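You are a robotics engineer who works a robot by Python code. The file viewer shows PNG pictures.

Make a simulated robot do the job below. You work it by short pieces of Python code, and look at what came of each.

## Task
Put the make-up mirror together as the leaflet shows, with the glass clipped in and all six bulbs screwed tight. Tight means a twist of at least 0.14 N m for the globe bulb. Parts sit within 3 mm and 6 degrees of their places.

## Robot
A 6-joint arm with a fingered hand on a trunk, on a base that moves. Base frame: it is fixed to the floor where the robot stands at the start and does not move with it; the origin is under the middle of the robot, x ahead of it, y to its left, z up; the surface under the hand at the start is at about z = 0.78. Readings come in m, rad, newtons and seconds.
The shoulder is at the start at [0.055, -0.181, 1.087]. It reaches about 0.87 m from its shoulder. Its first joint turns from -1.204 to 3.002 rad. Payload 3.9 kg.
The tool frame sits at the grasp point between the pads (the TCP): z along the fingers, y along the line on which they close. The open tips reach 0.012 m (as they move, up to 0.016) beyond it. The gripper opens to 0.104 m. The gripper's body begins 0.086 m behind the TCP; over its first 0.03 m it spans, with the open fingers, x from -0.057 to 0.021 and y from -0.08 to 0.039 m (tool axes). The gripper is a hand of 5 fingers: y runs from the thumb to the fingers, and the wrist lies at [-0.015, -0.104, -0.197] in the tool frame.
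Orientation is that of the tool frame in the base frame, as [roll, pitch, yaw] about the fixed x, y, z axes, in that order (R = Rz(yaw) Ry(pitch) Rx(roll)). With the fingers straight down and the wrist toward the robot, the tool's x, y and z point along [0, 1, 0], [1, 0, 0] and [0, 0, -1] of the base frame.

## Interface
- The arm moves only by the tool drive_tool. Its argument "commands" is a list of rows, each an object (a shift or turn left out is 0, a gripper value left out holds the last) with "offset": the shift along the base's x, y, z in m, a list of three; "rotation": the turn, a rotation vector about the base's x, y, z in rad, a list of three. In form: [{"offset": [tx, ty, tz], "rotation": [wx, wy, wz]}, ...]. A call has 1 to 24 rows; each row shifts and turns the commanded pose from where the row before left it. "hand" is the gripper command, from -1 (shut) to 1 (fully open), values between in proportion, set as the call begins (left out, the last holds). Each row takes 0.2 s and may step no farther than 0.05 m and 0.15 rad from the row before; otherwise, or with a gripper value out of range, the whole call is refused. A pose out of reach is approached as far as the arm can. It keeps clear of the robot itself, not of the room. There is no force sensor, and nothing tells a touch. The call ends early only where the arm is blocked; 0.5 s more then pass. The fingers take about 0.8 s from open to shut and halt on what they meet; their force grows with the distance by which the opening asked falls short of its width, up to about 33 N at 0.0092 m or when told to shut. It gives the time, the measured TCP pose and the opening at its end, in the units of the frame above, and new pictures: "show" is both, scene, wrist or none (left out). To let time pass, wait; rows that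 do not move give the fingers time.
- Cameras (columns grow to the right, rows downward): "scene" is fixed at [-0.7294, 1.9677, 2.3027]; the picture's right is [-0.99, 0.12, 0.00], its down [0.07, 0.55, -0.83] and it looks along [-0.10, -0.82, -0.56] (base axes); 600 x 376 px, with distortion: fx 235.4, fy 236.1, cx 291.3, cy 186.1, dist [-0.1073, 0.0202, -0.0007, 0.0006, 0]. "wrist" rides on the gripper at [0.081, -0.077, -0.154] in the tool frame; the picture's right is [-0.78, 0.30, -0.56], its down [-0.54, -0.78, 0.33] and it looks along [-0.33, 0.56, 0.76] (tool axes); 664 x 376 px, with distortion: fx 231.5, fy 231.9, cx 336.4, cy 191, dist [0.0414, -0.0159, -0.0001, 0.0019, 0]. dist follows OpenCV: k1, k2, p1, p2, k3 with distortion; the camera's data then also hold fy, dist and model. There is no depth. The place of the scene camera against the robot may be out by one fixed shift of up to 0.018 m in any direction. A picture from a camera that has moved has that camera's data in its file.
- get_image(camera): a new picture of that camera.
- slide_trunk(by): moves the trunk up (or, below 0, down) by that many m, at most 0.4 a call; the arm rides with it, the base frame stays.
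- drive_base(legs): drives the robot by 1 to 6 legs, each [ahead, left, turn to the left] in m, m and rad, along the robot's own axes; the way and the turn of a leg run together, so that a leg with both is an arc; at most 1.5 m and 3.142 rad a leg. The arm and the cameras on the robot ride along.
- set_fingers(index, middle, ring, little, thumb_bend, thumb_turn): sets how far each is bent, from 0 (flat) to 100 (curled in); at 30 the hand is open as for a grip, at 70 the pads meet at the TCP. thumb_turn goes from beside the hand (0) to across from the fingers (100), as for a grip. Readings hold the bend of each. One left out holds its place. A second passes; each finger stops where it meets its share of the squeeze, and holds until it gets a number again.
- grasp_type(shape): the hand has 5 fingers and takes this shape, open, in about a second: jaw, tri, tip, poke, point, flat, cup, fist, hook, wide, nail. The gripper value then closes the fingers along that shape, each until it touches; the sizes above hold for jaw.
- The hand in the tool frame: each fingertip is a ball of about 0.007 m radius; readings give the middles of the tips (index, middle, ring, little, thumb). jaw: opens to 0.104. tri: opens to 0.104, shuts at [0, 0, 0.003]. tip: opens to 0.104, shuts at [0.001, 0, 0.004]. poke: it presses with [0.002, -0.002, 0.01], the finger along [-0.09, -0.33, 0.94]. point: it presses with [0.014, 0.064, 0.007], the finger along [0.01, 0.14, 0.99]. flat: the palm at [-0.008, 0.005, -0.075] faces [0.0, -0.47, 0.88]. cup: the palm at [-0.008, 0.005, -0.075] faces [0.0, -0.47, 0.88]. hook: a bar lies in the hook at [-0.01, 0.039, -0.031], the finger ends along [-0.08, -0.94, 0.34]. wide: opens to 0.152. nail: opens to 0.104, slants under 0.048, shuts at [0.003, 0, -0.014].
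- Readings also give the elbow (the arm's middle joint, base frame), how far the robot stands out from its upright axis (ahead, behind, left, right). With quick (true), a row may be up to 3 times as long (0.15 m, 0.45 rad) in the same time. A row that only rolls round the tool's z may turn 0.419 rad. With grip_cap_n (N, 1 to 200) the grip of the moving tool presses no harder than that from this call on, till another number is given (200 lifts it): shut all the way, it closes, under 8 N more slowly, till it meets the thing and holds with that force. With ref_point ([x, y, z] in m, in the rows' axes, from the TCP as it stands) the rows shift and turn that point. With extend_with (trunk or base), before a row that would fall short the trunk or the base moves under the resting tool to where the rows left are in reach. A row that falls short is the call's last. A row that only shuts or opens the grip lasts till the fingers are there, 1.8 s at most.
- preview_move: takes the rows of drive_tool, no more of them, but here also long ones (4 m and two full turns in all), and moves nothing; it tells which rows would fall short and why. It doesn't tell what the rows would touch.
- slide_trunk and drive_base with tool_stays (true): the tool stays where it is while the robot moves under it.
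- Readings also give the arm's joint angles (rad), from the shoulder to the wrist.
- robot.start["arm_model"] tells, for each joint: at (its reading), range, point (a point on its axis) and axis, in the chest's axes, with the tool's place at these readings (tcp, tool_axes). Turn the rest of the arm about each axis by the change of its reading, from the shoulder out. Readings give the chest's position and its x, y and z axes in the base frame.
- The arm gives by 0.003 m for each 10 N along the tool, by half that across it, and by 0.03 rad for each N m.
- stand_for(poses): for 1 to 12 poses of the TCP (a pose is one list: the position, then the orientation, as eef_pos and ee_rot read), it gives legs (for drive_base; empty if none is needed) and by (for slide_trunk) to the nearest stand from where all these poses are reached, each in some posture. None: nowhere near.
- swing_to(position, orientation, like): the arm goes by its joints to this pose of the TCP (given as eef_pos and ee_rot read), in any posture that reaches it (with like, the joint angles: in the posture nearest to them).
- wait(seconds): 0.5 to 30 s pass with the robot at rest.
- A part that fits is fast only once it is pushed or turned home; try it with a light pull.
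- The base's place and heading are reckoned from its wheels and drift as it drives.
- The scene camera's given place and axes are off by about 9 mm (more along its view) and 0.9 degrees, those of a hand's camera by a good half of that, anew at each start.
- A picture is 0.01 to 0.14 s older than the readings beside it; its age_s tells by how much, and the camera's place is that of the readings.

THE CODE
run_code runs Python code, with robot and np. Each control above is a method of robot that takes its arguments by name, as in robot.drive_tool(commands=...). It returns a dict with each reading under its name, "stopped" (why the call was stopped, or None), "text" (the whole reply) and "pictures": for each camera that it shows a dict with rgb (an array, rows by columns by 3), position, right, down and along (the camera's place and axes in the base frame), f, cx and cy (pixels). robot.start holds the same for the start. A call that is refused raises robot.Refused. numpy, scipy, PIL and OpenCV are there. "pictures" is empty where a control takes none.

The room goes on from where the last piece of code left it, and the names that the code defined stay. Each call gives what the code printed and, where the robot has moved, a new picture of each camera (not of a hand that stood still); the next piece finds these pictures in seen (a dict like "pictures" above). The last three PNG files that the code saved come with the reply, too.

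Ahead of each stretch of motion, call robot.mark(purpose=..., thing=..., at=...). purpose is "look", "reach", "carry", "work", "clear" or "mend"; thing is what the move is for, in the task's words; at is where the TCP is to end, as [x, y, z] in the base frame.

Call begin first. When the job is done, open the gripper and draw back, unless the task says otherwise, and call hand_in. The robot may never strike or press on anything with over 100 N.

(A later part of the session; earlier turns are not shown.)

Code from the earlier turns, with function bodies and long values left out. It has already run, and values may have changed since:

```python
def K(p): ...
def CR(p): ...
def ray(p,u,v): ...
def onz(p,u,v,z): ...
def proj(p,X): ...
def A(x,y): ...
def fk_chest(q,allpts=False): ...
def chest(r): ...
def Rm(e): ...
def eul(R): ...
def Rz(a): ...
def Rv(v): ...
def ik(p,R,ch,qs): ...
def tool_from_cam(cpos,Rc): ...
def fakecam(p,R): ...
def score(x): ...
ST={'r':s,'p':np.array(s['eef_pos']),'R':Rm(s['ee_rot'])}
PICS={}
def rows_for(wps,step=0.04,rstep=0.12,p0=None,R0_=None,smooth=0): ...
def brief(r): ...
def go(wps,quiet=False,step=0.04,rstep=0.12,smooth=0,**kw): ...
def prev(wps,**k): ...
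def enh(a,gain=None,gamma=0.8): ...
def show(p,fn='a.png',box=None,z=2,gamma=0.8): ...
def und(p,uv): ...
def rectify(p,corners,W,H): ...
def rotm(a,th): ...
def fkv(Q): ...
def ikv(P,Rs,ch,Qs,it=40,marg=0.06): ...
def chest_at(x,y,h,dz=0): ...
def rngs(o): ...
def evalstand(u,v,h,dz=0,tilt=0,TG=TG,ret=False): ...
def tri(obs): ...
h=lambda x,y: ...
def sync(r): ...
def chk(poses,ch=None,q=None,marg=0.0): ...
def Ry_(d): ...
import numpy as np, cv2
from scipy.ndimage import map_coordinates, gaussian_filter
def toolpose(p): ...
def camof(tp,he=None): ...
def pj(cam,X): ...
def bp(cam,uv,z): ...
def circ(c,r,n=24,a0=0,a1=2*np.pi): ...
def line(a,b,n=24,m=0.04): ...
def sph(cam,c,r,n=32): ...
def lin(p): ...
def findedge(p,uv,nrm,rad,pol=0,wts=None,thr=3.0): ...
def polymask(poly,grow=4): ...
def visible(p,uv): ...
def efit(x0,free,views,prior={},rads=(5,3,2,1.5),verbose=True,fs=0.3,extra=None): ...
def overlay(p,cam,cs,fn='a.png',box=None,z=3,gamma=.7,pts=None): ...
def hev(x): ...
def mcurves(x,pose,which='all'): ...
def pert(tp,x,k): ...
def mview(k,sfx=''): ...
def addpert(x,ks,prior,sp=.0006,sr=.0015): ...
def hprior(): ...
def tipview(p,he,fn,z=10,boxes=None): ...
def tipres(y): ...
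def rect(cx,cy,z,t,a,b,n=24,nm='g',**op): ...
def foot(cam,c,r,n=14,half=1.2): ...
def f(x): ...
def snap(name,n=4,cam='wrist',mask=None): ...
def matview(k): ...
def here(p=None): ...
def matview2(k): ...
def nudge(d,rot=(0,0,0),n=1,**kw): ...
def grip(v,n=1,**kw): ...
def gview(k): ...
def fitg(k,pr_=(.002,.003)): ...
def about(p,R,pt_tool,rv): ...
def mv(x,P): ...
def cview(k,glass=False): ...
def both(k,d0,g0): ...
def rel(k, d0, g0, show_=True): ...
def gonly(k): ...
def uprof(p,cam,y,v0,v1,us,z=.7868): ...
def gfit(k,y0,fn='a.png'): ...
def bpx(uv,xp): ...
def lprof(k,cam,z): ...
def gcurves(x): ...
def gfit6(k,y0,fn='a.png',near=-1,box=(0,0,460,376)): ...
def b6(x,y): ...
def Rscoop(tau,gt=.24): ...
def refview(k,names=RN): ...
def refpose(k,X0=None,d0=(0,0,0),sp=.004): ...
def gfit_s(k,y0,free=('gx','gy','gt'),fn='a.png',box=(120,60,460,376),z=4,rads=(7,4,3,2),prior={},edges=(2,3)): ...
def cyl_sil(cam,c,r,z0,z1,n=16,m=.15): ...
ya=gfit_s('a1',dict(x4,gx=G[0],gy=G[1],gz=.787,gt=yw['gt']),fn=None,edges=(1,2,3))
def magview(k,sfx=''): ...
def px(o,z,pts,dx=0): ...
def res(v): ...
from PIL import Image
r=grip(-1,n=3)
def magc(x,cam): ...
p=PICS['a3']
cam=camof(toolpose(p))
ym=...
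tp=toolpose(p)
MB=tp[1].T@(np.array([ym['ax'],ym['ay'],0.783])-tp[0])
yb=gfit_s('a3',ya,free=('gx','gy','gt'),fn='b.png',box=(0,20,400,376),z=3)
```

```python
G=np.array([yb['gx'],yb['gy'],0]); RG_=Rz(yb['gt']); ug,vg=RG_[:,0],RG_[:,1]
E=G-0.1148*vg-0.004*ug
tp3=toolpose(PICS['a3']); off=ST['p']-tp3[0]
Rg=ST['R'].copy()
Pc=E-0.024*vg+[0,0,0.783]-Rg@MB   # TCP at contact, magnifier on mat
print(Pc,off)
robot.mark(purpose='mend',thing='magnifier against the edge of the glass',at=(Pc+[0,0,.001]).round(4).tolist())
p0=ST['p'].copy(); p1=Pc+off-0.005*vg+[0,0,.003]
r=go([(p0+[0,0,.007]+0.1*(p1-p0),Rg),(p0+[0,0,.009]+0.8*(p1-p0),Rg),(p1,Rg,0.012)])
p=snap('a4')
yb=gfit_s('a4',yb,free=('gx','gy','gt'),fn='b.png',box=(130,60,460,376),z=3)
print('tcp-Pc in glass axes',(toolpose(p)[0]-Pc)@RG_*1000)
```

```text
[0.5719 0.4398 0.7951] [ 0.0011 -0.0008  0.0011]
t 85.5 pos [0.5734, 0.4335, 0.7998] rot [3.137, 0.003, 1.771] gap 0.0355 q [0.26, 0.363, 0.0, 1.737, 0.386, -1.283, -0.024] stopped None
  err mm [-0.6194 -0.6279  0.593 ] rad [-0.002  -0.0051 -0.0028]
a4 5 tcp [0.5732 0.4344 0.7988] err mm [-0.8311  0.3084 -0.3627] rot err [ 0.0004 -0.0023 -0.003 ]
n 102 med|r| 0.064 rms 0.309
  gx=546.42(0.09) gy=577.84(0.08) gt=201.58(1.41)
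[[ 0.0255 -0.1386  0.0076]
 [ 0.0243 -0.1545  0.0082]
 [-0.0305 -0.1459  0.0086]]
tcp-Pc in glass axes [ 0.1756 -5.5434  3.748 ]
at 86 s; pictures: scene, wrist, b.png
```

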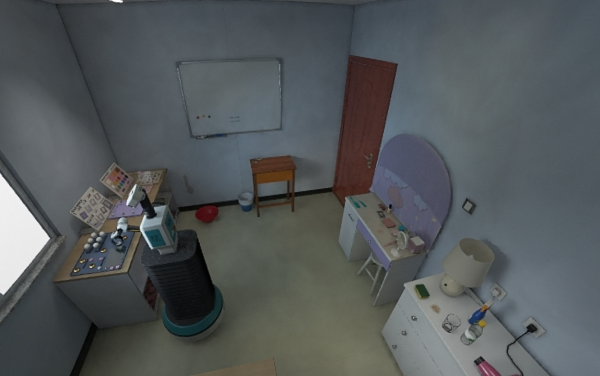

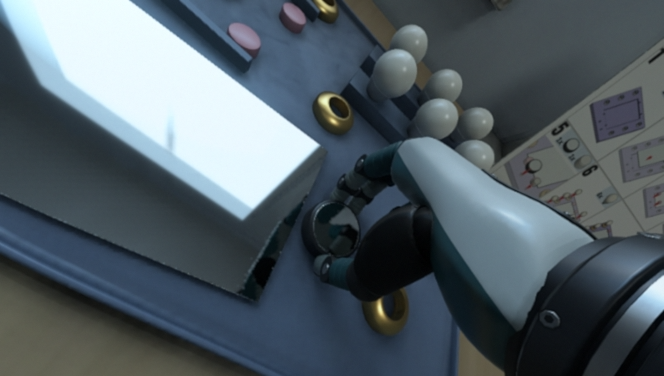

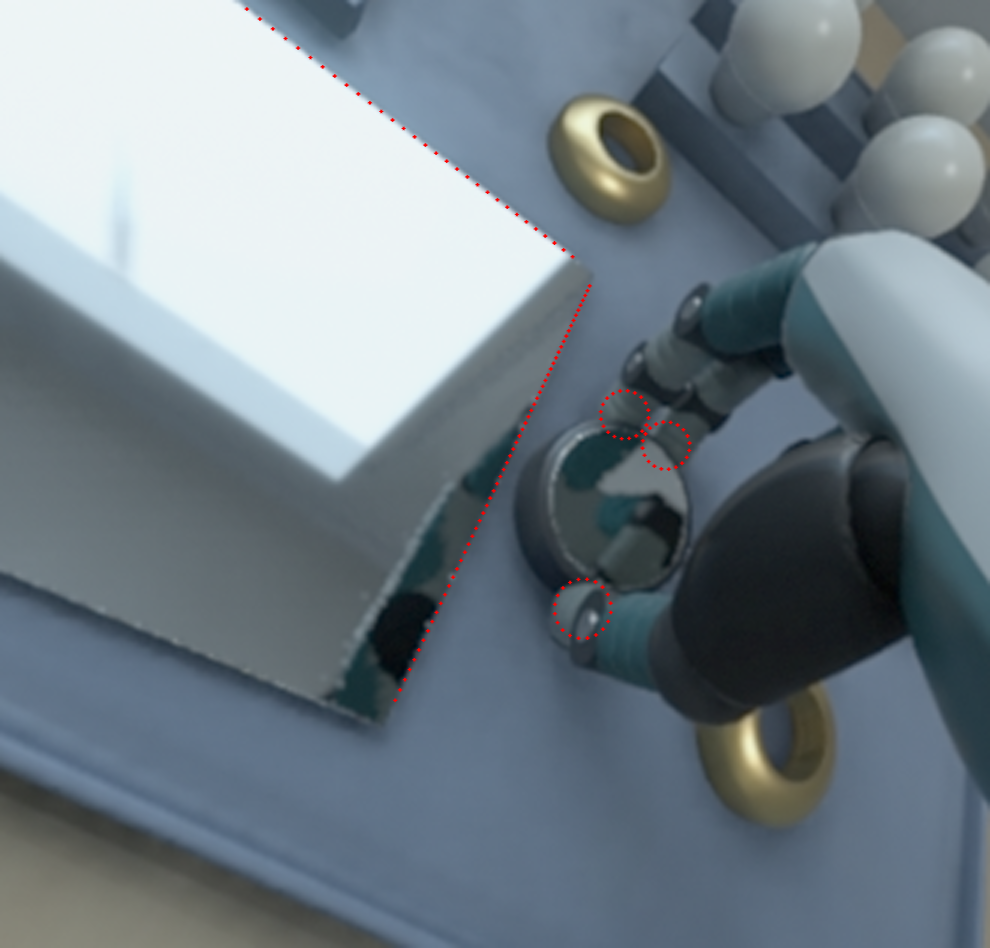

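```python
r=go([(ST['p']+0.003*vg+[0,0,-.003],Rg),(ST['p']+0.0085*vg+[0,0,-.003],Rg,0.003)])
p=snap('a5')
yb5=gfit_s('a5',yb,free=('gx','gy','gt'),fn='b.png',box=(130,60,460,376),z=3,edges=(1,2,3))
print('tcp-Pc in glass axes',(toolpose(p)[0]-Pc)@RG_*1000, r['fingertips'])
def shift(k1,k2,box):
    a=PICS[k1]['rgb'].mean(-1).astype(np.float32); b=PICS[k2]['rgb'].mean(-1).astype(np.float32)
    a=gaussian_filter(a,.7); b=gaussian_filter(b,.7)
    M=np.array([[1,0,box[0]],[0,1,box[1]]],np.float32)
    t=a[box[1]:box[3],box[0]:box[2]]
    m=cv2.matchTemplate(b[max(box[1]-25,0):box[3]+25,max(box[0]-25,0):box[2]+25],t,cv2.TM_CCOEFF_NORMED); j=np.unravel_index(m.argmax(),m.shape)
    M[0,2]=max(box[0]-25,0)+j[1]; M[1,2]=max(box[1]-25,0)+j[0]
    cc,M=cv2.findTransformECC(t,b,M,cv2.MOTION_TRANSLATION,(3,100,1e-6),None,1)
    return (M[:,2]-box[:2]).round(2),round(cc,3)
print('thumb',shift('a4','a5',(314,252,345,285)),'index',shift('a4','a5',(336,165,360,198)))
def w_of(k,uv,z): return bp(camof(toolpose(PICS[k])),[uv],z)[0]
s_,_=shift('a4','a5',(310,90,356,136)); print(s_,(w_of('a5',np.array([333,113])+s_,.79)-w_of('a4',[333,113],.79))@RG_*1000, 'ring r3 apparent move; cmd move', 8.5)
print((toolpose(PICS['a5'])[0]-toolpose(PICS['a4'])[0])@RG_*1000, (np.array([yb5['gx']-yb['gx'],yb5['gy']-yb['gy'],0]))@RG_*1000)
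```

```text
t 86.4 pos [0.5718, 0.4399, 0.7954] rot [3.138, 0.007, 1.773] gap 0.0351 q [0.258, 0.337, 0.0, 1.74, 0.361, -1.288, -0.028] stopped None
  err mm [-0.4904 -2.5502 -0.807 ] rad [-0.0061 -0.0049 -0.0008]
a5 5 tcp [0.5722 0.4416 0.7958] err mm [-0.0852 -0.8297 -0.3846] rot err [-0.0026 -0.0033 -0.0035]
n 136 med|r| 0.177 rms 0.492
  gx=546.47(0.07) gy=578.89(0.10) gt=199.63(1.26)
[[ 0.026  -0.1324  0.0046]
 [ 0.0255 -0.1498  0.0046]
 [-0.0307 -0.1414  0.005 ]]
tcp-Pc in glass axes [0.6745 1.6906 0.7261] [[0.0073, 0.028, 0.0043], [-0.0101, 0.0275, 0.0043], [-0.0239, -0.0042, -0.0662], [-0.0373, -0.0043, -0.0694], [-0.0017, -0.0287, 0.0038]]
thumb (array([0.67, 0.39]), 0.993) index (array([0.11, 0.12]), 0.997)
[6.63 2.69] [0.1752 0.3458 0.    ] ring r3 apparent move; cmd move 8.5
[ 0.4988  7.234  -3.0219] [0.254  1.0155 0.    ]
at 86 s; pictures: scene, wrist, b.png
```

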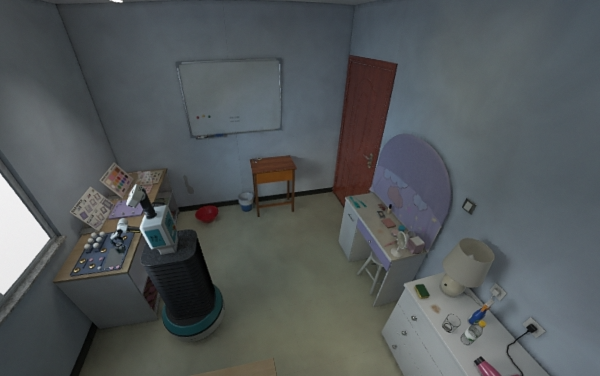

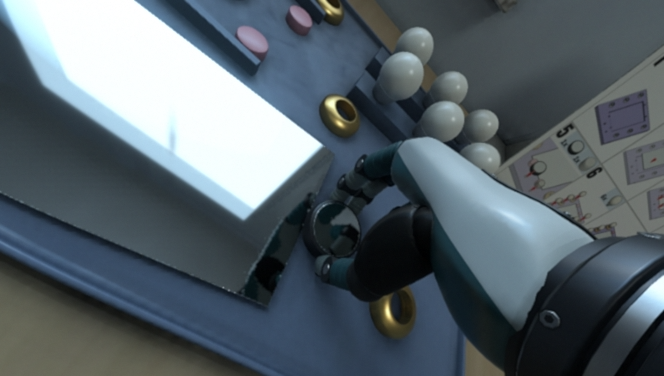

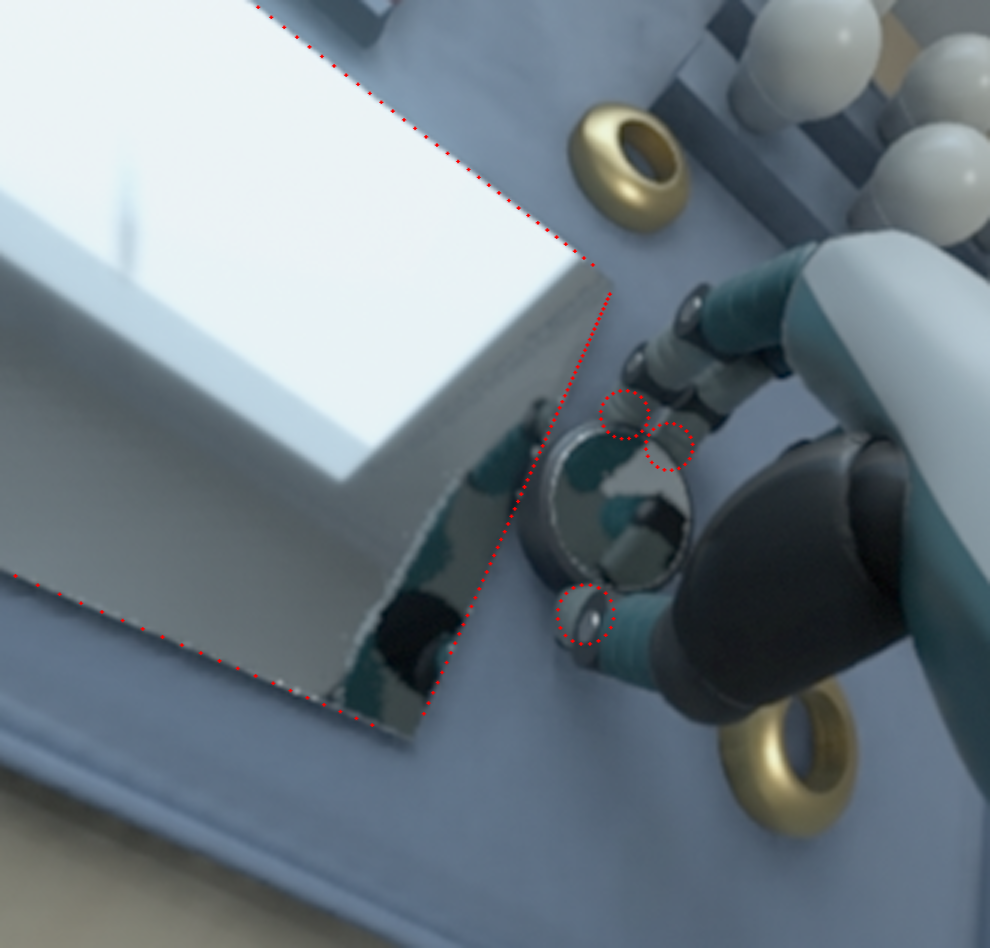

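```python
d2r=np.pi/180
P5=ST['p'].copy(); R5=ST['R'].copy()
MBt=np.array([0.0015,-0.0012,0.013])
B5=P5+R5@MBt+[0,0,-.0005]          # base centre (commanded frame), on the mat
C5=B5+0.024*vg
def liftpose(h,th,ph,ps,s,du,bias):
    Q=Rv(th*d2r*ug)@Rv(-ph*d2r*vg)@Rz(-ps*d2r)
    cm=Rz(ps*d2r)@vg*0.024+[0,0,s]
    al=np.arcsin(max(h,0)/0.23)
    C=C5+[0,0,h]+vg*(0.23*(1-np.cos(al))-0.004*np.sin(al)+bias)+ug*du
    B=C-Q@cm; R=Q@R5; return B-R@MBt,R
def lowest(p,R):
    B=p+R@MBt; a=np.linspace(0,2*np.pi,60); rim=B+0.024*(np.cos(a)[:,None]*R[:,0]+np.sin(a)[:,None]*R[:,1])
    tips=p+np.array(PICS['a5']['r']['fingertips'])@R.T
    return (rim[:,2].min()-B5[2])*1e3,((tips[:,2]-.007-B5[2])*1e3).round(1),((tips-C5)@vg*1e3+7).round(1)
seq=[(-.0025,0,0,0,.0),(0.0,0,0,0,.0008),(.005,2,2,0,.0014),(.011,6,7,0,.002),(.017,11,12,3,.0026),(.023,16,15,9,.0032),(.028,21,15,14,.0038),(.032,26,15,17,.0044)]
W=[];s=0;du=0;pp=0;pf=0
for h_,th,ph,ps,b in seq:
    dps=(ps-pp)*d2r; f=(ph+pf)/2*d2r; s+=0.024*np.tan(f)*dps; du-=0.024*dps/np.cos(f)*0.6; pp,pf=ps,ph
    w=liftpose(h_,th,ph,ps,s,du,b); W.append(w+(0.04,0.149)); print(h_,round(s*1e3,2),lowest(*w))
prev(W)
chk([liftpose(.04,40,8,15,.002,du,.005),liftpose(.046,55,0,12,.002,du,.005),liftpose(.048,62,0,10,.012,du,.005),liftpose(.048,62,10,10,.012,du,.005)])
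```

```text
-0.0025 0.0 (np.float64(-2.4999999999999467), array([-0.8, -0.8, 69.7, 72.9, -0.3]), array([-11.3, -28.7, -42.4, -55.8, -20.1]))
0.0 0.0 (np.float64(0.0), array([ 1.7,  1.7, 72.2, 75.4,  2.2]), array([-10.5, -27.9, -41.6, -55. , -19.3]))
0.005 0.0 (np.float64(2.9783862520414983), array([ 7.1,  6.4, 75.3, 78. ,  5.3]), array([-10.2, -27.6, -43.8, -57.3, -19.1]))
0.011 0.0 (np.float64(4.654523382479181), array([14.2, 12.3, 76.6, 78.4,  6.9]), array([-10.4, -27.7, -48.2, -61.9, -18.5]))
0.017 0.21 (np.float64(5.517043916065556), array([20.4, 16.8, 75.6, 75.9,  8.1]), array([-12.2, -29.2, -52.9, -66.6, -15.9]))
0.023 0.81 (np.float64(6.718156234944761), array([24.4, 18.9, 73.6, 72.4, 10.6]), array([-15.3, -31.5, -56.1, -69.5, -11.2]))
0.028 1.37 (np.float64(7.789565840262358), array([25.7, 18.5, 71.8, 69.2, 14.1]), array([-17.1, -32.3, -58.8, -71.7,  -7.2]))
0.032 1.71 (np.float64(8.08788790595072), array([26.1, 17.6, 69.1, 65.3, 16.9]), array([-17.5, -31.7, -61.2, -73.5,  -4.1]))
9 every row is in reach
fingertips at the last pose, as now bent (base frame): [[0.592, 0.447, 0.816], [0.589, 0.432, 0.808], [0.545, 0.392, 0.858], [0.542, 0.38, 0.856], [0.536, 0.449, 0.807]]
[0.565 0.448 0.815] [ 0.16  0.64  0.    1.67  1.09 -1.    0.44] OK
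[0.566 0.452 0.814] [ 0.33  0.65  0.    1.36  1.48 -1.18  0.19] OK
[0.563 0.463 0.808] [ 0.36  0.63  0.    1.25  1.62 -1.19  0.09] OK
[0.563 0.463 0.809] [ 0.2   0.67  0.    1.42  1.66 -0.93  0.15] OK
at 86 s; pictures: scene, wrist
```

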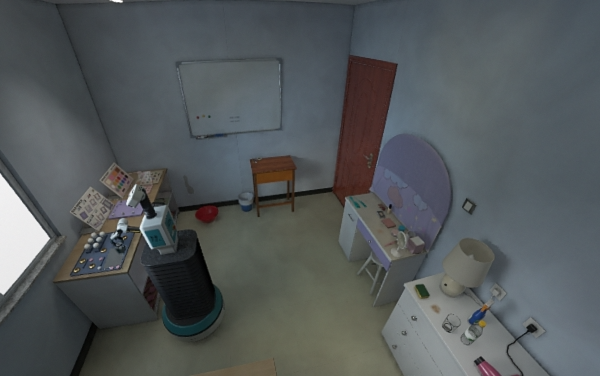

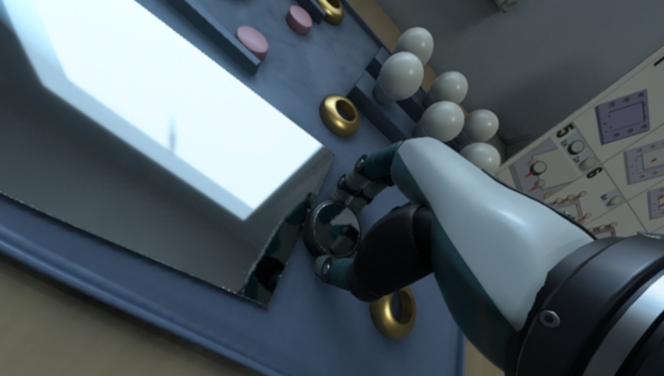

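```python
seq=[(-.0025,0,0,0,.0),(0.0,0,0,0,.0008),(.005,2,2,0,.0014),(.010,6,7,0,.002),(.015,11,12,3,.0026),(.020,16,15,9,.0032),(.025,21,15,14,.0038),(.029,26,15,17,.0044)]
W=[];s=0;du=0;pp=0;pf=0
for h_,th,ph,ps,b in seq:
    dps=(ps-pp)*d2r; f=(ph+pf)/2*d2r; s+=0.024*np.tan(f)*dps; du-=0.024*dps/np.cos(f)*0.6; pp,pf=ps,ph
    W.append(liftpose(h_,th,ph,ps,s,du,b)+(0.04,0.149))
robot.mark(purpose='mend',thing='raise the edge of the glass',at=W[-1][0].round(4).tolist())
r=go(W)
p=snap('a6',n=3); show(p,'a.png',z=2,gamma=.6); print(r['fingertips'])
```

```text
t 88.7 pos [0.5629, 0.4418, 0.8116] rot [3.03, -0.503, 1.439] gap 0.0321 q [0.045, 0.546, 0.0, 1.838, 0.641, -0.915, 0.572] stopped None
  err mm [-1.0699 -2.1865  1.2327] rad [-0.0066 -0.0031 -0.0074]
a6 4 tcp [0.5623 0.4445 0.8119] err mm [-1.7136  0.484   1.5158] rot err [ 0.0005  0.     -0.0067]
[[0.0097, 0.026, 0.0046], [-0.0083, 0.025, 0.0034], [-0.0239, -0.0042, -0.0662], [-0.0373, -0.0043, -0.0694], [-0.0008, -0.0264, 0.0024]]
at 89 s; pictures: scene, wrist, a.png
```

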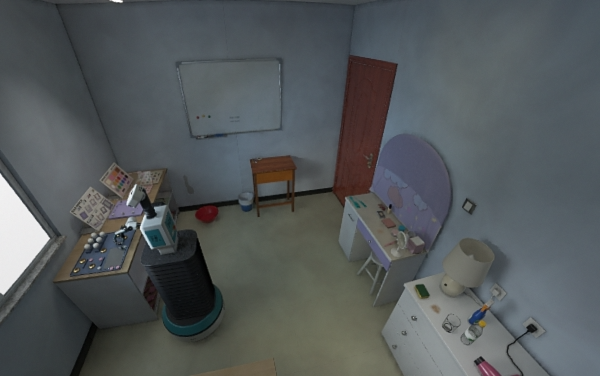

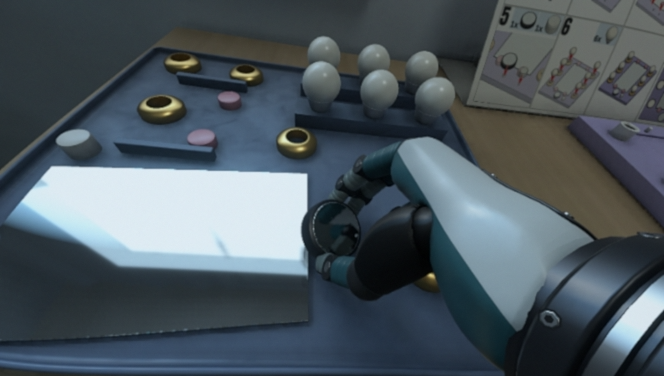

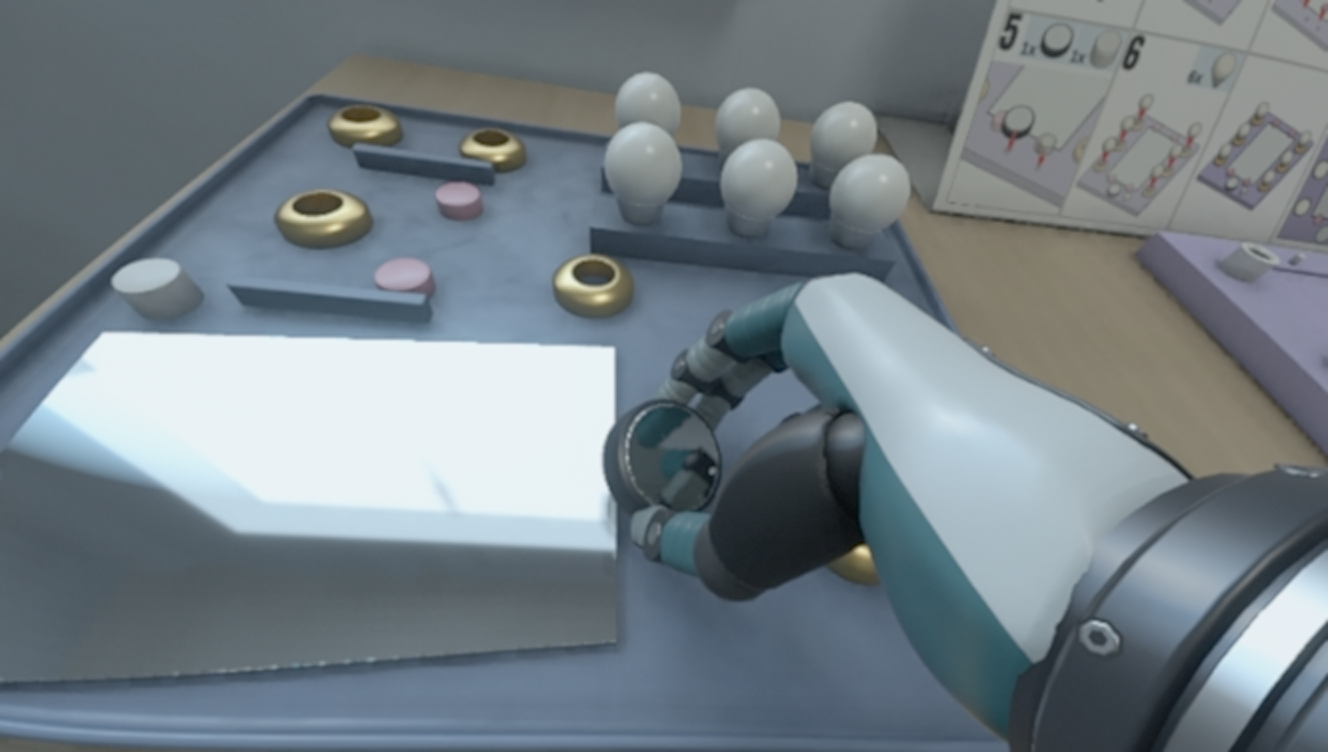

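```python
p=PICS['a6']; cam=camof(toolpose(p))
print(bp(cam,h(*np.array([[102,333],[615,348],[615,641]]).T).T if False else np.array([[102,333],[615,348],[615,641]])/2-.25,0.787))
y6=dict(yb5)
y6=gfit_s('a6',y6,free=('gx','gy','gt'),fn='b.png',box=(0,100,420,376),z=3,edges=(0,1,2,3),rads=(12,8,4,2))
y6=gfit_s('a6',y6,free=('gx','gy','gt','gz','ga','gb'),fn='b.png',box=(0,100,420,376),z=3,edges=(0,1,2,3),rads=(4,2))
show(p,'a.png',box=(270,170,400,300),z=7,gamma=.55)
```

```text
[[0.5924 0.7108 0.787 ]
 [0.6377 0.4826 0.787 ]
 [0.5001 0.4559 0.787 ]]
n 151 med|r| 0.249 rms 0.819
  gx=546.19(0.06) gy=581.93(0.10) gt=197.30(1.00)
[[ 0.0168 -0.1377  0.028 ]
 [ 0.0104 -0.1527  0.0202]
 [-0.0352 -0.1278  0.0199]]
n 177 med|r| 0.109 rms 0.438
  gx=545.88(0.11) gy=581.92(0.10) gt=197.63(1.01) gz=788.82(0.35) ga=1.43(2.07) gb=-2.75(3.72)
[[ 0.0171 -0.1377  0.0264]
 [ 0.0107 -0.1527  0.0186]
 [-0.0349 -0.1278  0.0184]]
at 89 s; pictures: b.png, a.png
```

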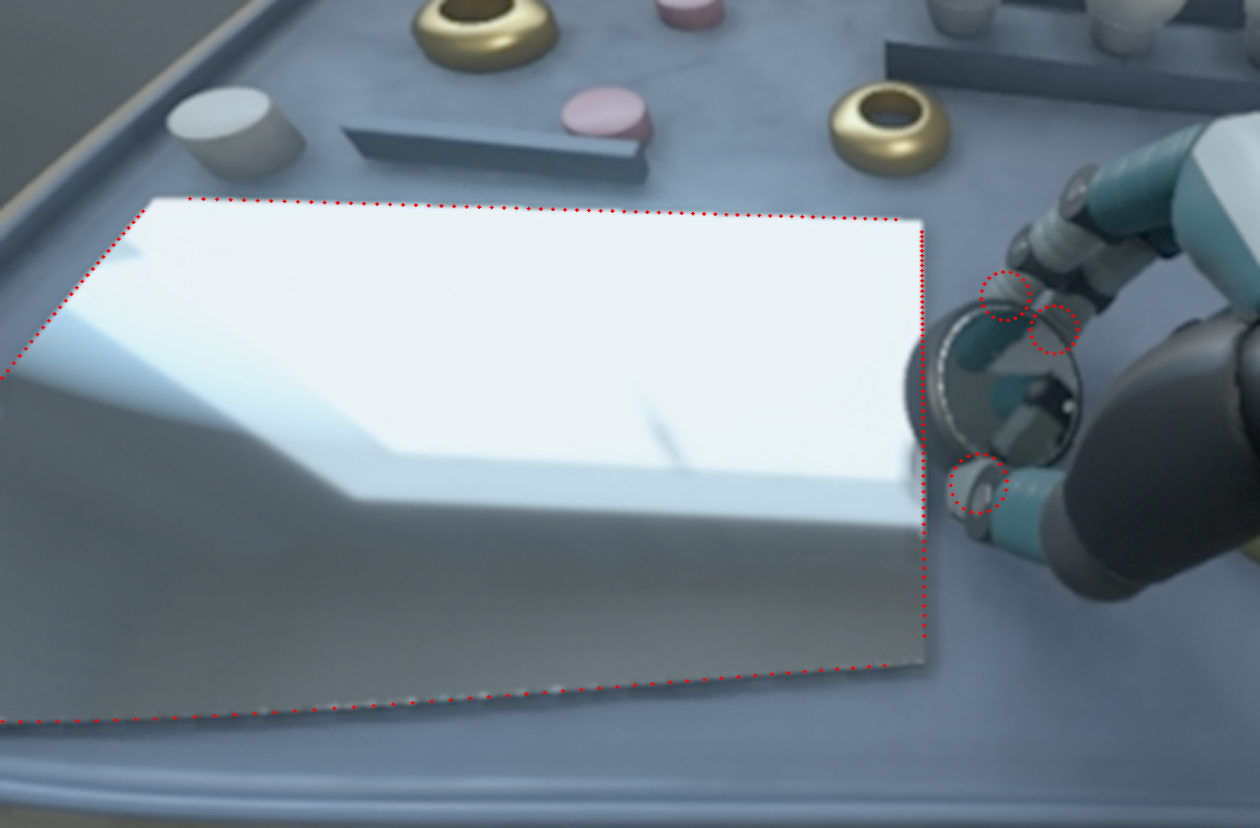

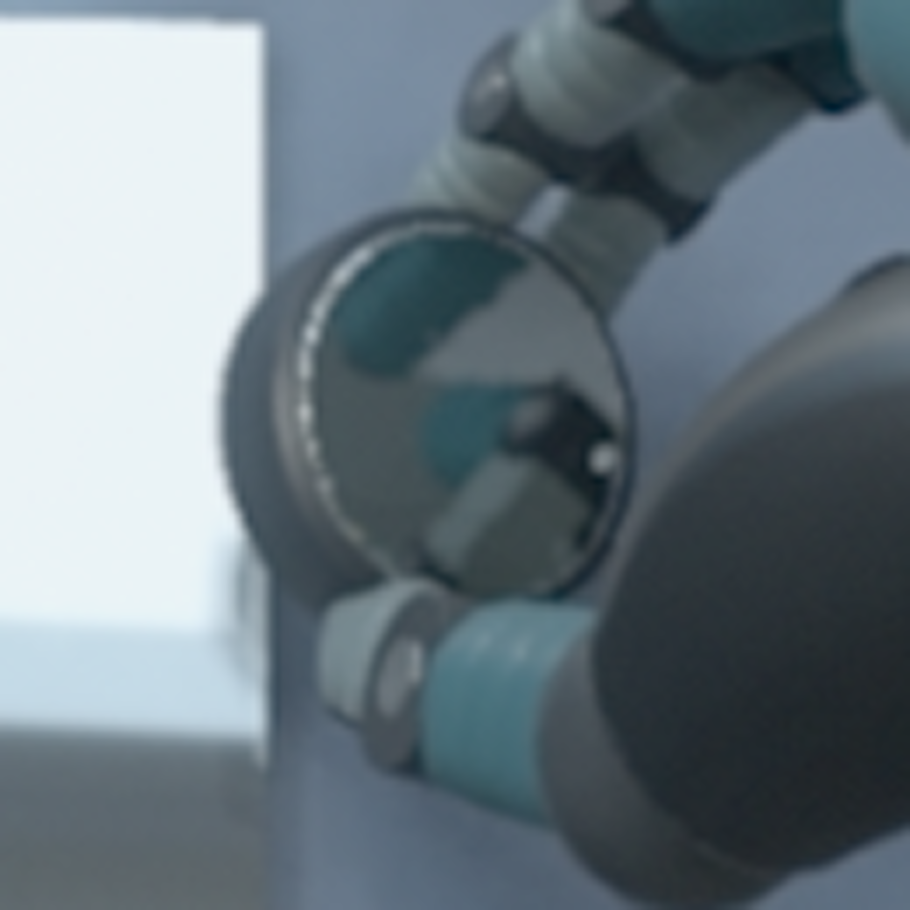

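```python
for k in ['n1','s1','s2','s3','s4','s5','s6','s7','s8','s9','s10']:
    r_=PICS[k]['r']; t,R=toolpose(PICS[k]); print(k,r_.get('shape'),r_['finger_gap'],t.round(4),np.round(eul(R),2),np.round(r_['bend']),(t+np.array(r_['fingertips'])@R.T)[[0,1,4],2].round(4))
show(PICS['n1'],'a.png',box=(260,130,420,310),z=6,gamma=.55)
a=np.concatenate([show(PICS[k],'tmp.png',box=(270,130,400,310),z=4,gamma=.55) for k in ['s3','s5','s7']],1); Image.fromarray(a).save('b.png')
a=np.concatenate([show(PICS[k],'tmp.png',box=(280,275,350,376),z=7,gamma=.5) for k in ['mat1','g1']]+[show(PICS['a6'],'tmp.png',box=(290,200,360,301),z=7,gamma=.5)],1); Image.fromarray(a).save('c.png')
Image.open('a.png').save('a.png');Image.open('b.png').save('b.png');Image.open('c.png').save('c.png')
```

```text
n1 nail 0.0399 [0.5809 0.4595 0.8395] [3.14 0.01 1.22] [ 65.  93.  95.  96.  44. 100.] [0.8528 0.8877 0.8549]
s1 tri 0.0351 [0.6006 0.4505 0.8334] [-2.58 -0.01  0.24] [ 56.  57.  95.  96.  57. 100.] [0.8168 0.8173 0.844 ]
s2 tri 0.0351 [0.5412 0.4389 0.8156] [-2.6   0.    0.24] [ 56.  57.  95.  96.  57. 100.] [0.7992 0.7998 0.826 ]
s3 tri 0.0351 [0.5416 0.4393 0.8151] [-2.6   0.    0.24] [ 56.  57.  95.  96.  57. 100.] [0.7988 0.7993 0.8255]
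s4 tri 0.0351 [0.5407 0.4413 0.8076] [-2.59  0.    0.24] [ 56.  57.  95.  96.  57. 100.] [0.7912 0.7917 0.818 ]
s5 tri 0.0351 [0.5384 0.4524 0.8074] [-2.6   0.    0.24] [ 57.  57.  95.  96.  57. 100.] [0.7911 0.7916 0.8178]
s6 tri 0.0337 [0.5378 0.4501 0.8057] [-2.6  -0.    0.24] [ 59.  58.  95.  96.  57. 100.] [0.7912 0.7913 0.816 ]
s7 tri 0.0354 [0.5389 0.4546 0.8069] [-2.61 -0.    0.24] [ 56.  55.  95.  96.  57. 100.] [0.79   0.7898 0.817 ]
s8 tri 0.035 [0.5368 0.4644 0.8077] [-2.6  -0.    0.24] [ 56.  56.  95.  96.  57. 100.] [0.7908 0.7917 0.8179]
s9 tri 0.0351 [0.5365 0.4681 0.807 ] [-2.61 -0.01  0.24] [ 57.  57.  95.  96.  57. 100.] [0.7919 0.7911 0.8171]
s10 tri 0.0336 [0.5352 0.4727 0.8143] [-2.59  0.    0.24] [ 56.  57.  95.  96.  57. 100.] [0.7977 0.7983 0.8246]
at 89 s; pictures: a.png, b.png, c.png
```

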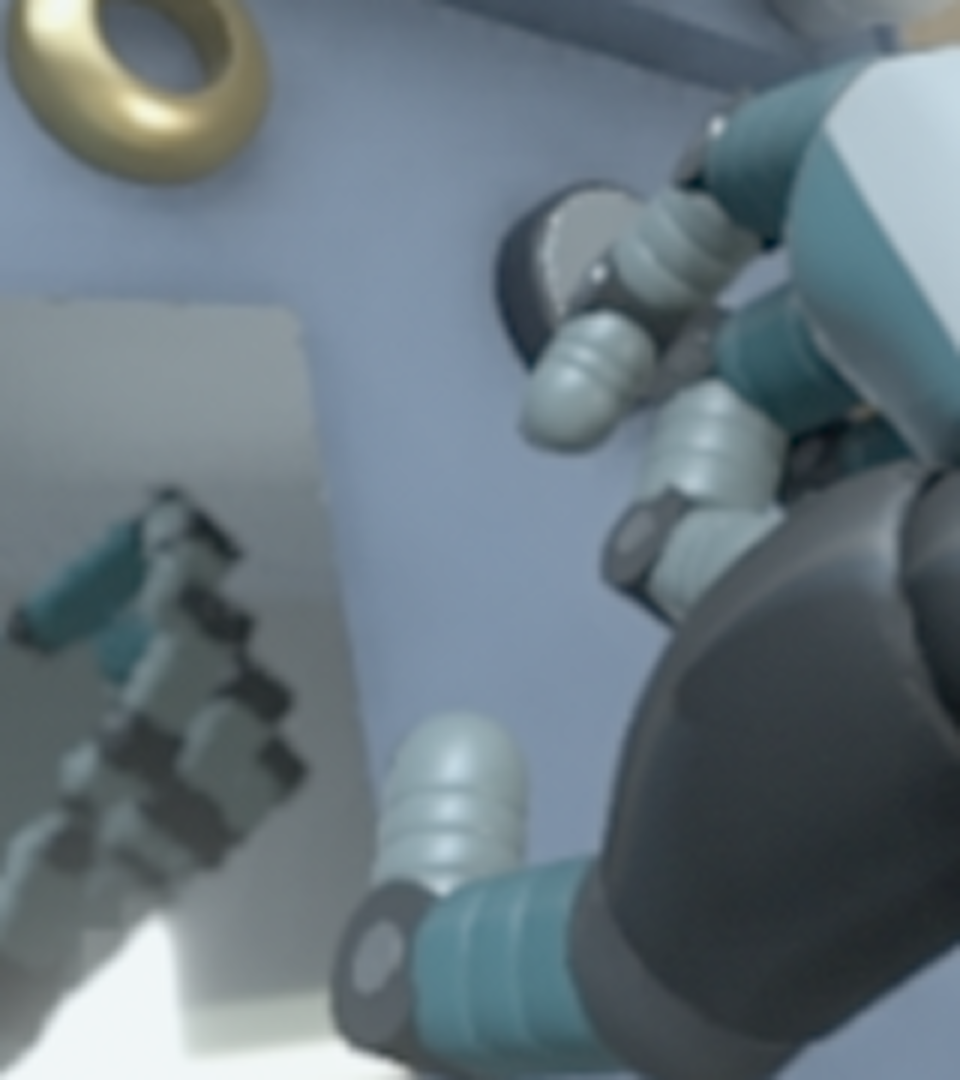

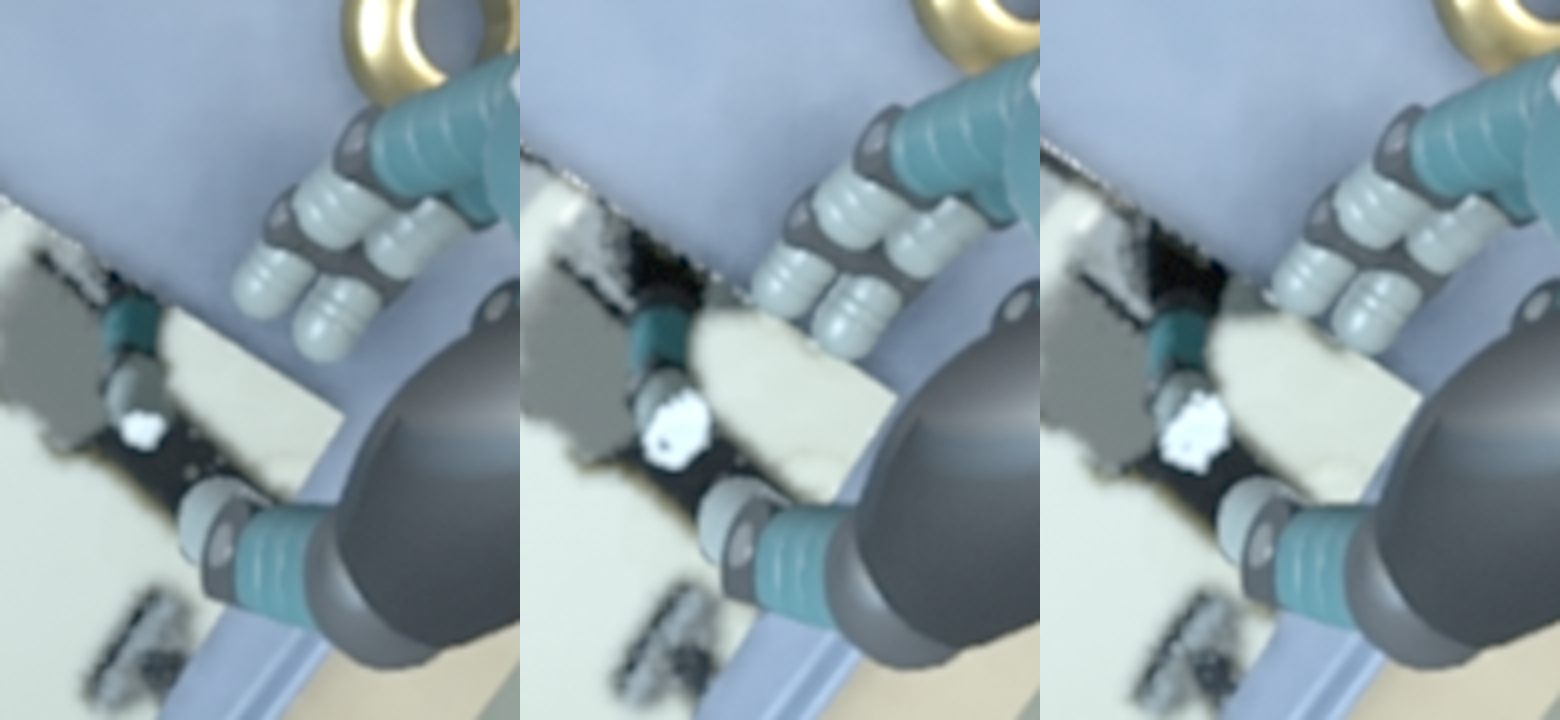

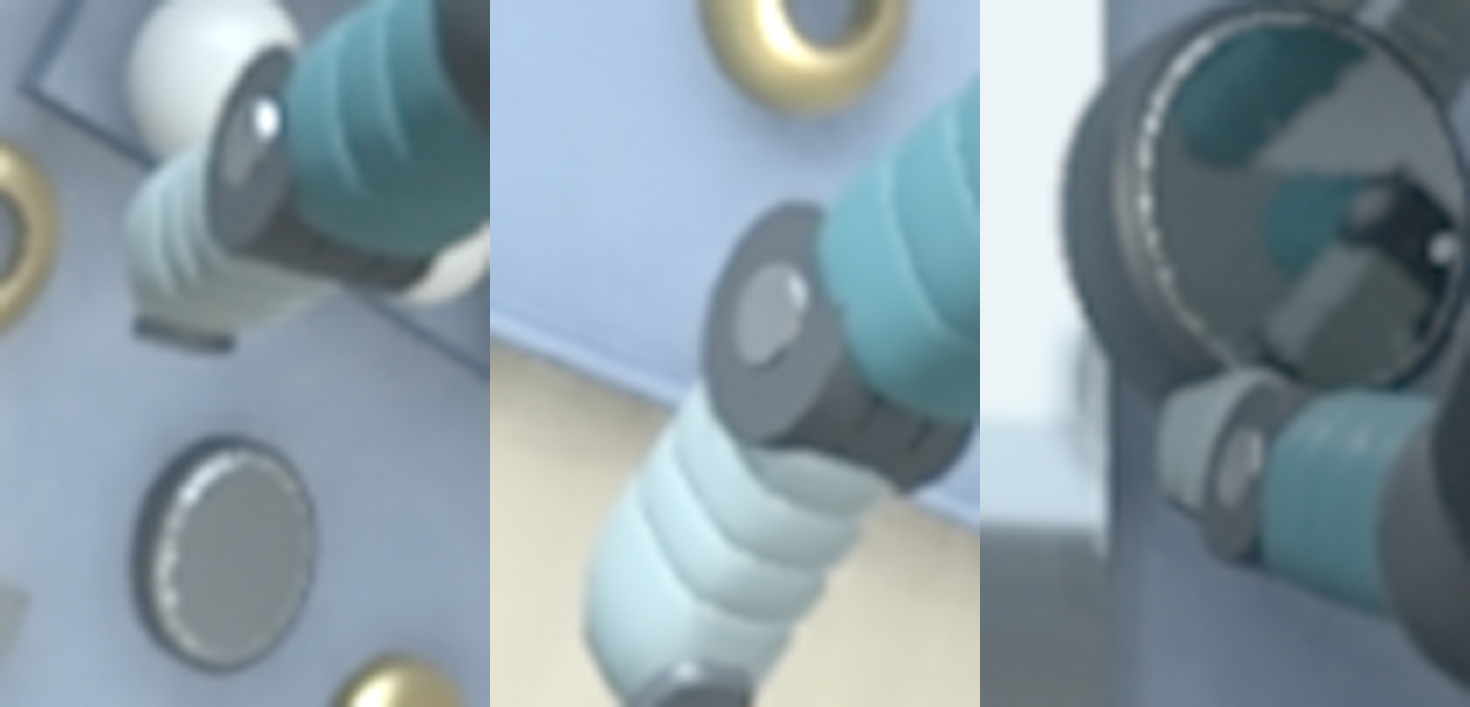

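```python
a=np.concatenate([np.concatenate([show(PICS[k],'tmp.png',box=(290,160,380,290),z=6,gamma=.5) for k in ks],1) for ks in (['a3','a5','a6'],)],0); Image.fromarray(a).save('a.png')
for k in ['a2','a3','a4','a5','a6']: print(k,PICS[k]['r']['finger_gap'],PICS[k]['r']['bend'],np.array(PICS[k]['r']['fingertips'])[[0,1,4]].tolist())
print(shift('a4','a6',(316,198,362,250)),shift('a4','a6',(314,252,345,285)),shift('a4','a6',(336,165,360,198)))
```

```text
a2 0.054 [49.0, 48.0, 95.0, 96.0, 50.0, 100.0] [[0.0074, 0.0351, 0.004], [-0.0082, 0.0358, 0.0036], [-0.0008, -0.036, 0.0021]]
a3 0.0357 [54.0, 55.0, 100.0, 100.0, 55.0, 100.0] [[0.0085, 0.0271, 0.0042], [-0.0082, 0.0264, 0.0041], [0.0006, -0.029, 0.0029]]
a4 0.0355 [54.0, 55.0, 100.0, 100.0, 55.0, 100.0] [[0.0073, 0.028, 0.0043], [-0.0086, 0.0268, 0.0037], [-0.0001, -0.028, 0.0032]]
a5 0.0351 [54.0, 55.0, 100.0, 100.0, 58.0, 100.0] [[0.0073, 0.028, 0.0043], [-0.0101, 0.0275, 0.0043], [-0.0017, -0.0287, 0.0038]]
a6 0.0321 [56.0, 57.0, 100.0, 100.0, 58.0, 100.0] [[0.0097, 0.026, 0.0046], [-0.0083, 0.025, 0.0034], [-0.0008, -0.0264, 0.0024]]
(array([0.38, 0.51]), 0.804) (array([ 1.04, -0.72]), 0.879) (array([-0.78,  1.5 ]), 0.934)
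at 89 s; pictures: tmp.png, a.png
```

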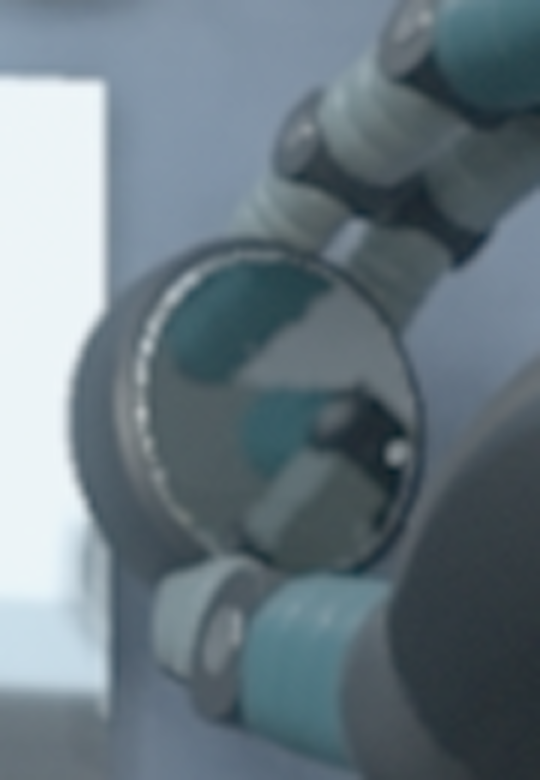

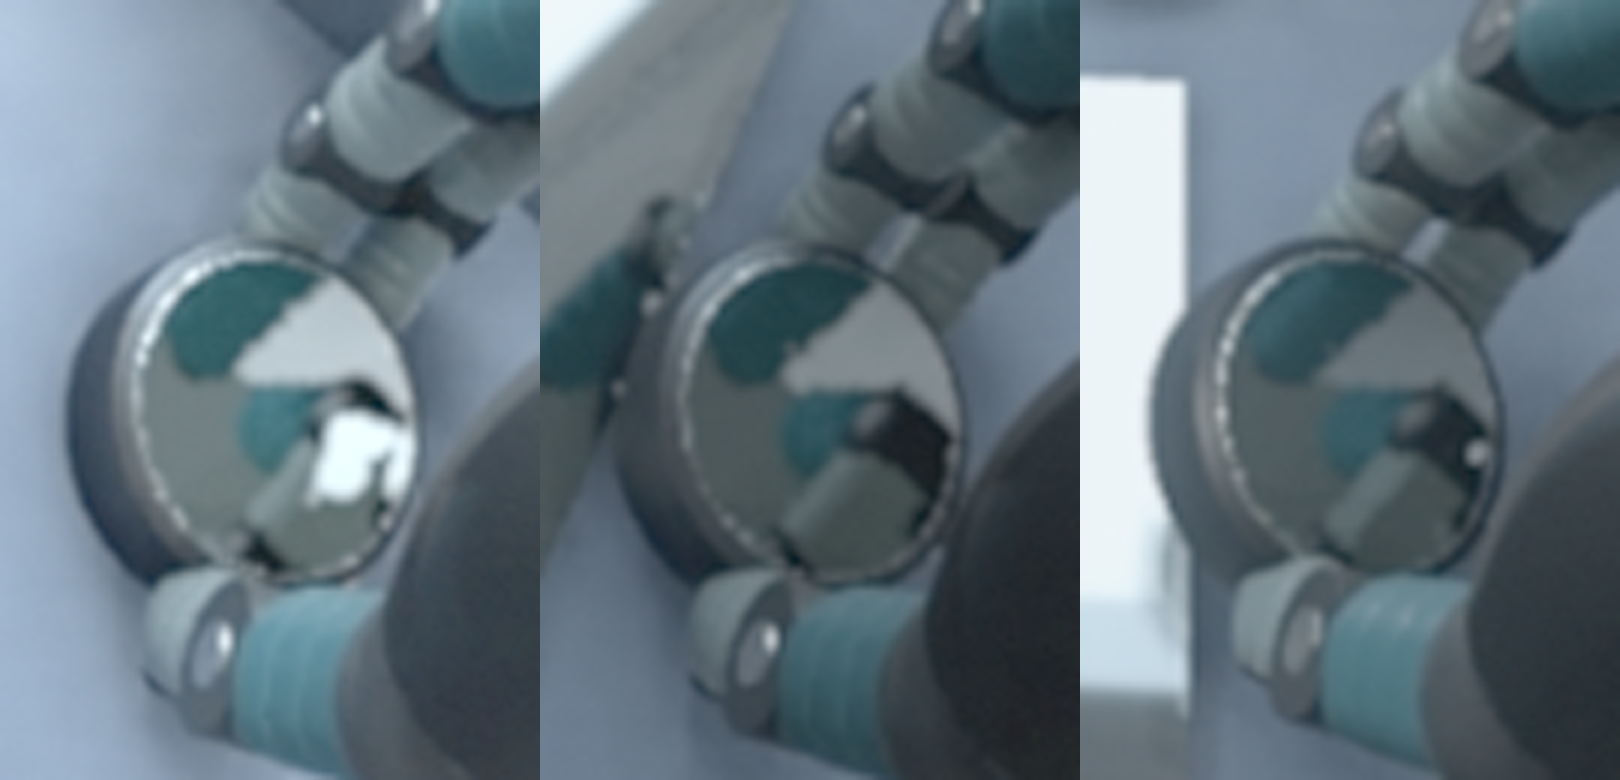

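```python
robot.mark(purpose='mend',thing='magnifier against the edge of the glass',at=P5.round(4).tolist())
r=go([(P5-0.004*vg+[0,0,.008],R5,0.04,0.14),(P5-0.004*vg,R5),(P5,R5)])
p=snap('a7')
yb7=gfit_s('a7',yb5,free=('gx','gy','gt'),fn='b.png',box=(130,60,460,376),z=3,edges=(1,2,3))
for nm,bx,z_ in [('ring3',(316,92,362,138),.79),('ridge',(215,40,275,80),.79),('gl corner',(305,130,340,165),.787),('ring1',(372,295,420,340),.79),('bench',(100,300,200,360),.78),('wall',(480,0,540,40),None),('thumb',(314,252,345,285),None)]:
    try:
        s_,cc=shift('a5','a7',bx); c=np.array([(bx[0]+bx[2])/2,(bx[1]+bx[3])/2])
        print(nm,s_,cc, None if z_ is None else ((w_of('a5',c+s_,z_)-w_of('a5',c,z_))@RG_*1000).round(2))
    except Exception as e: print(nm,e)
```

```text
t 90.5 pos [0.5709, 0.4399, 0.7958] rot [3.142, 0.007, 1.776] gap 0.0319 q [0.26, 0.337, 0.0, 1.74, 0.363, -1.292, -0.033] stopped None
  err mm [-1.3904 -2.5502 -0.407 ] rad [-0.0069 -0.001   0.0022]
a7 5 tcp [0.5718 0.4415 0.796 ] err mm [-0.4524 -0.929  -0.1868] rot err [-0.0048 -0.0018  0.0024]
n 137 med|r| 0.186 rms 0.512
  gx=546.33(0.06) gy=580.53(0.10) gt=196.65(1.16)
[[ 0.0238 -0.1314  0.0044]
 [ 0.0215 -0.1497  0.0062]
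 [-0.0295 -0.1406  0.0065]]
ring3 [-0.05 -1.29] 0.999 [1.53 0.65 0.  ]
ridge [ 0.08 -2.25] 0.999 [2.2  1.15 0.  ]
gl corner [ 0.85 -0.37] 1.0 [ 1.03 -0.58  0.  ]
ring1 [-1.65 -0.6 ] 0.999 [-0.19  1.94  0.  ]
bench [ 3.94 -0.34] 0.995 [ 0.6  -1.49  0.  ]
wall [1.86 0.55] 0.998 None
thumb [-1.2  -2.98] 0.975 None
at 90 s; pictures: scene, wrist, b.png
```

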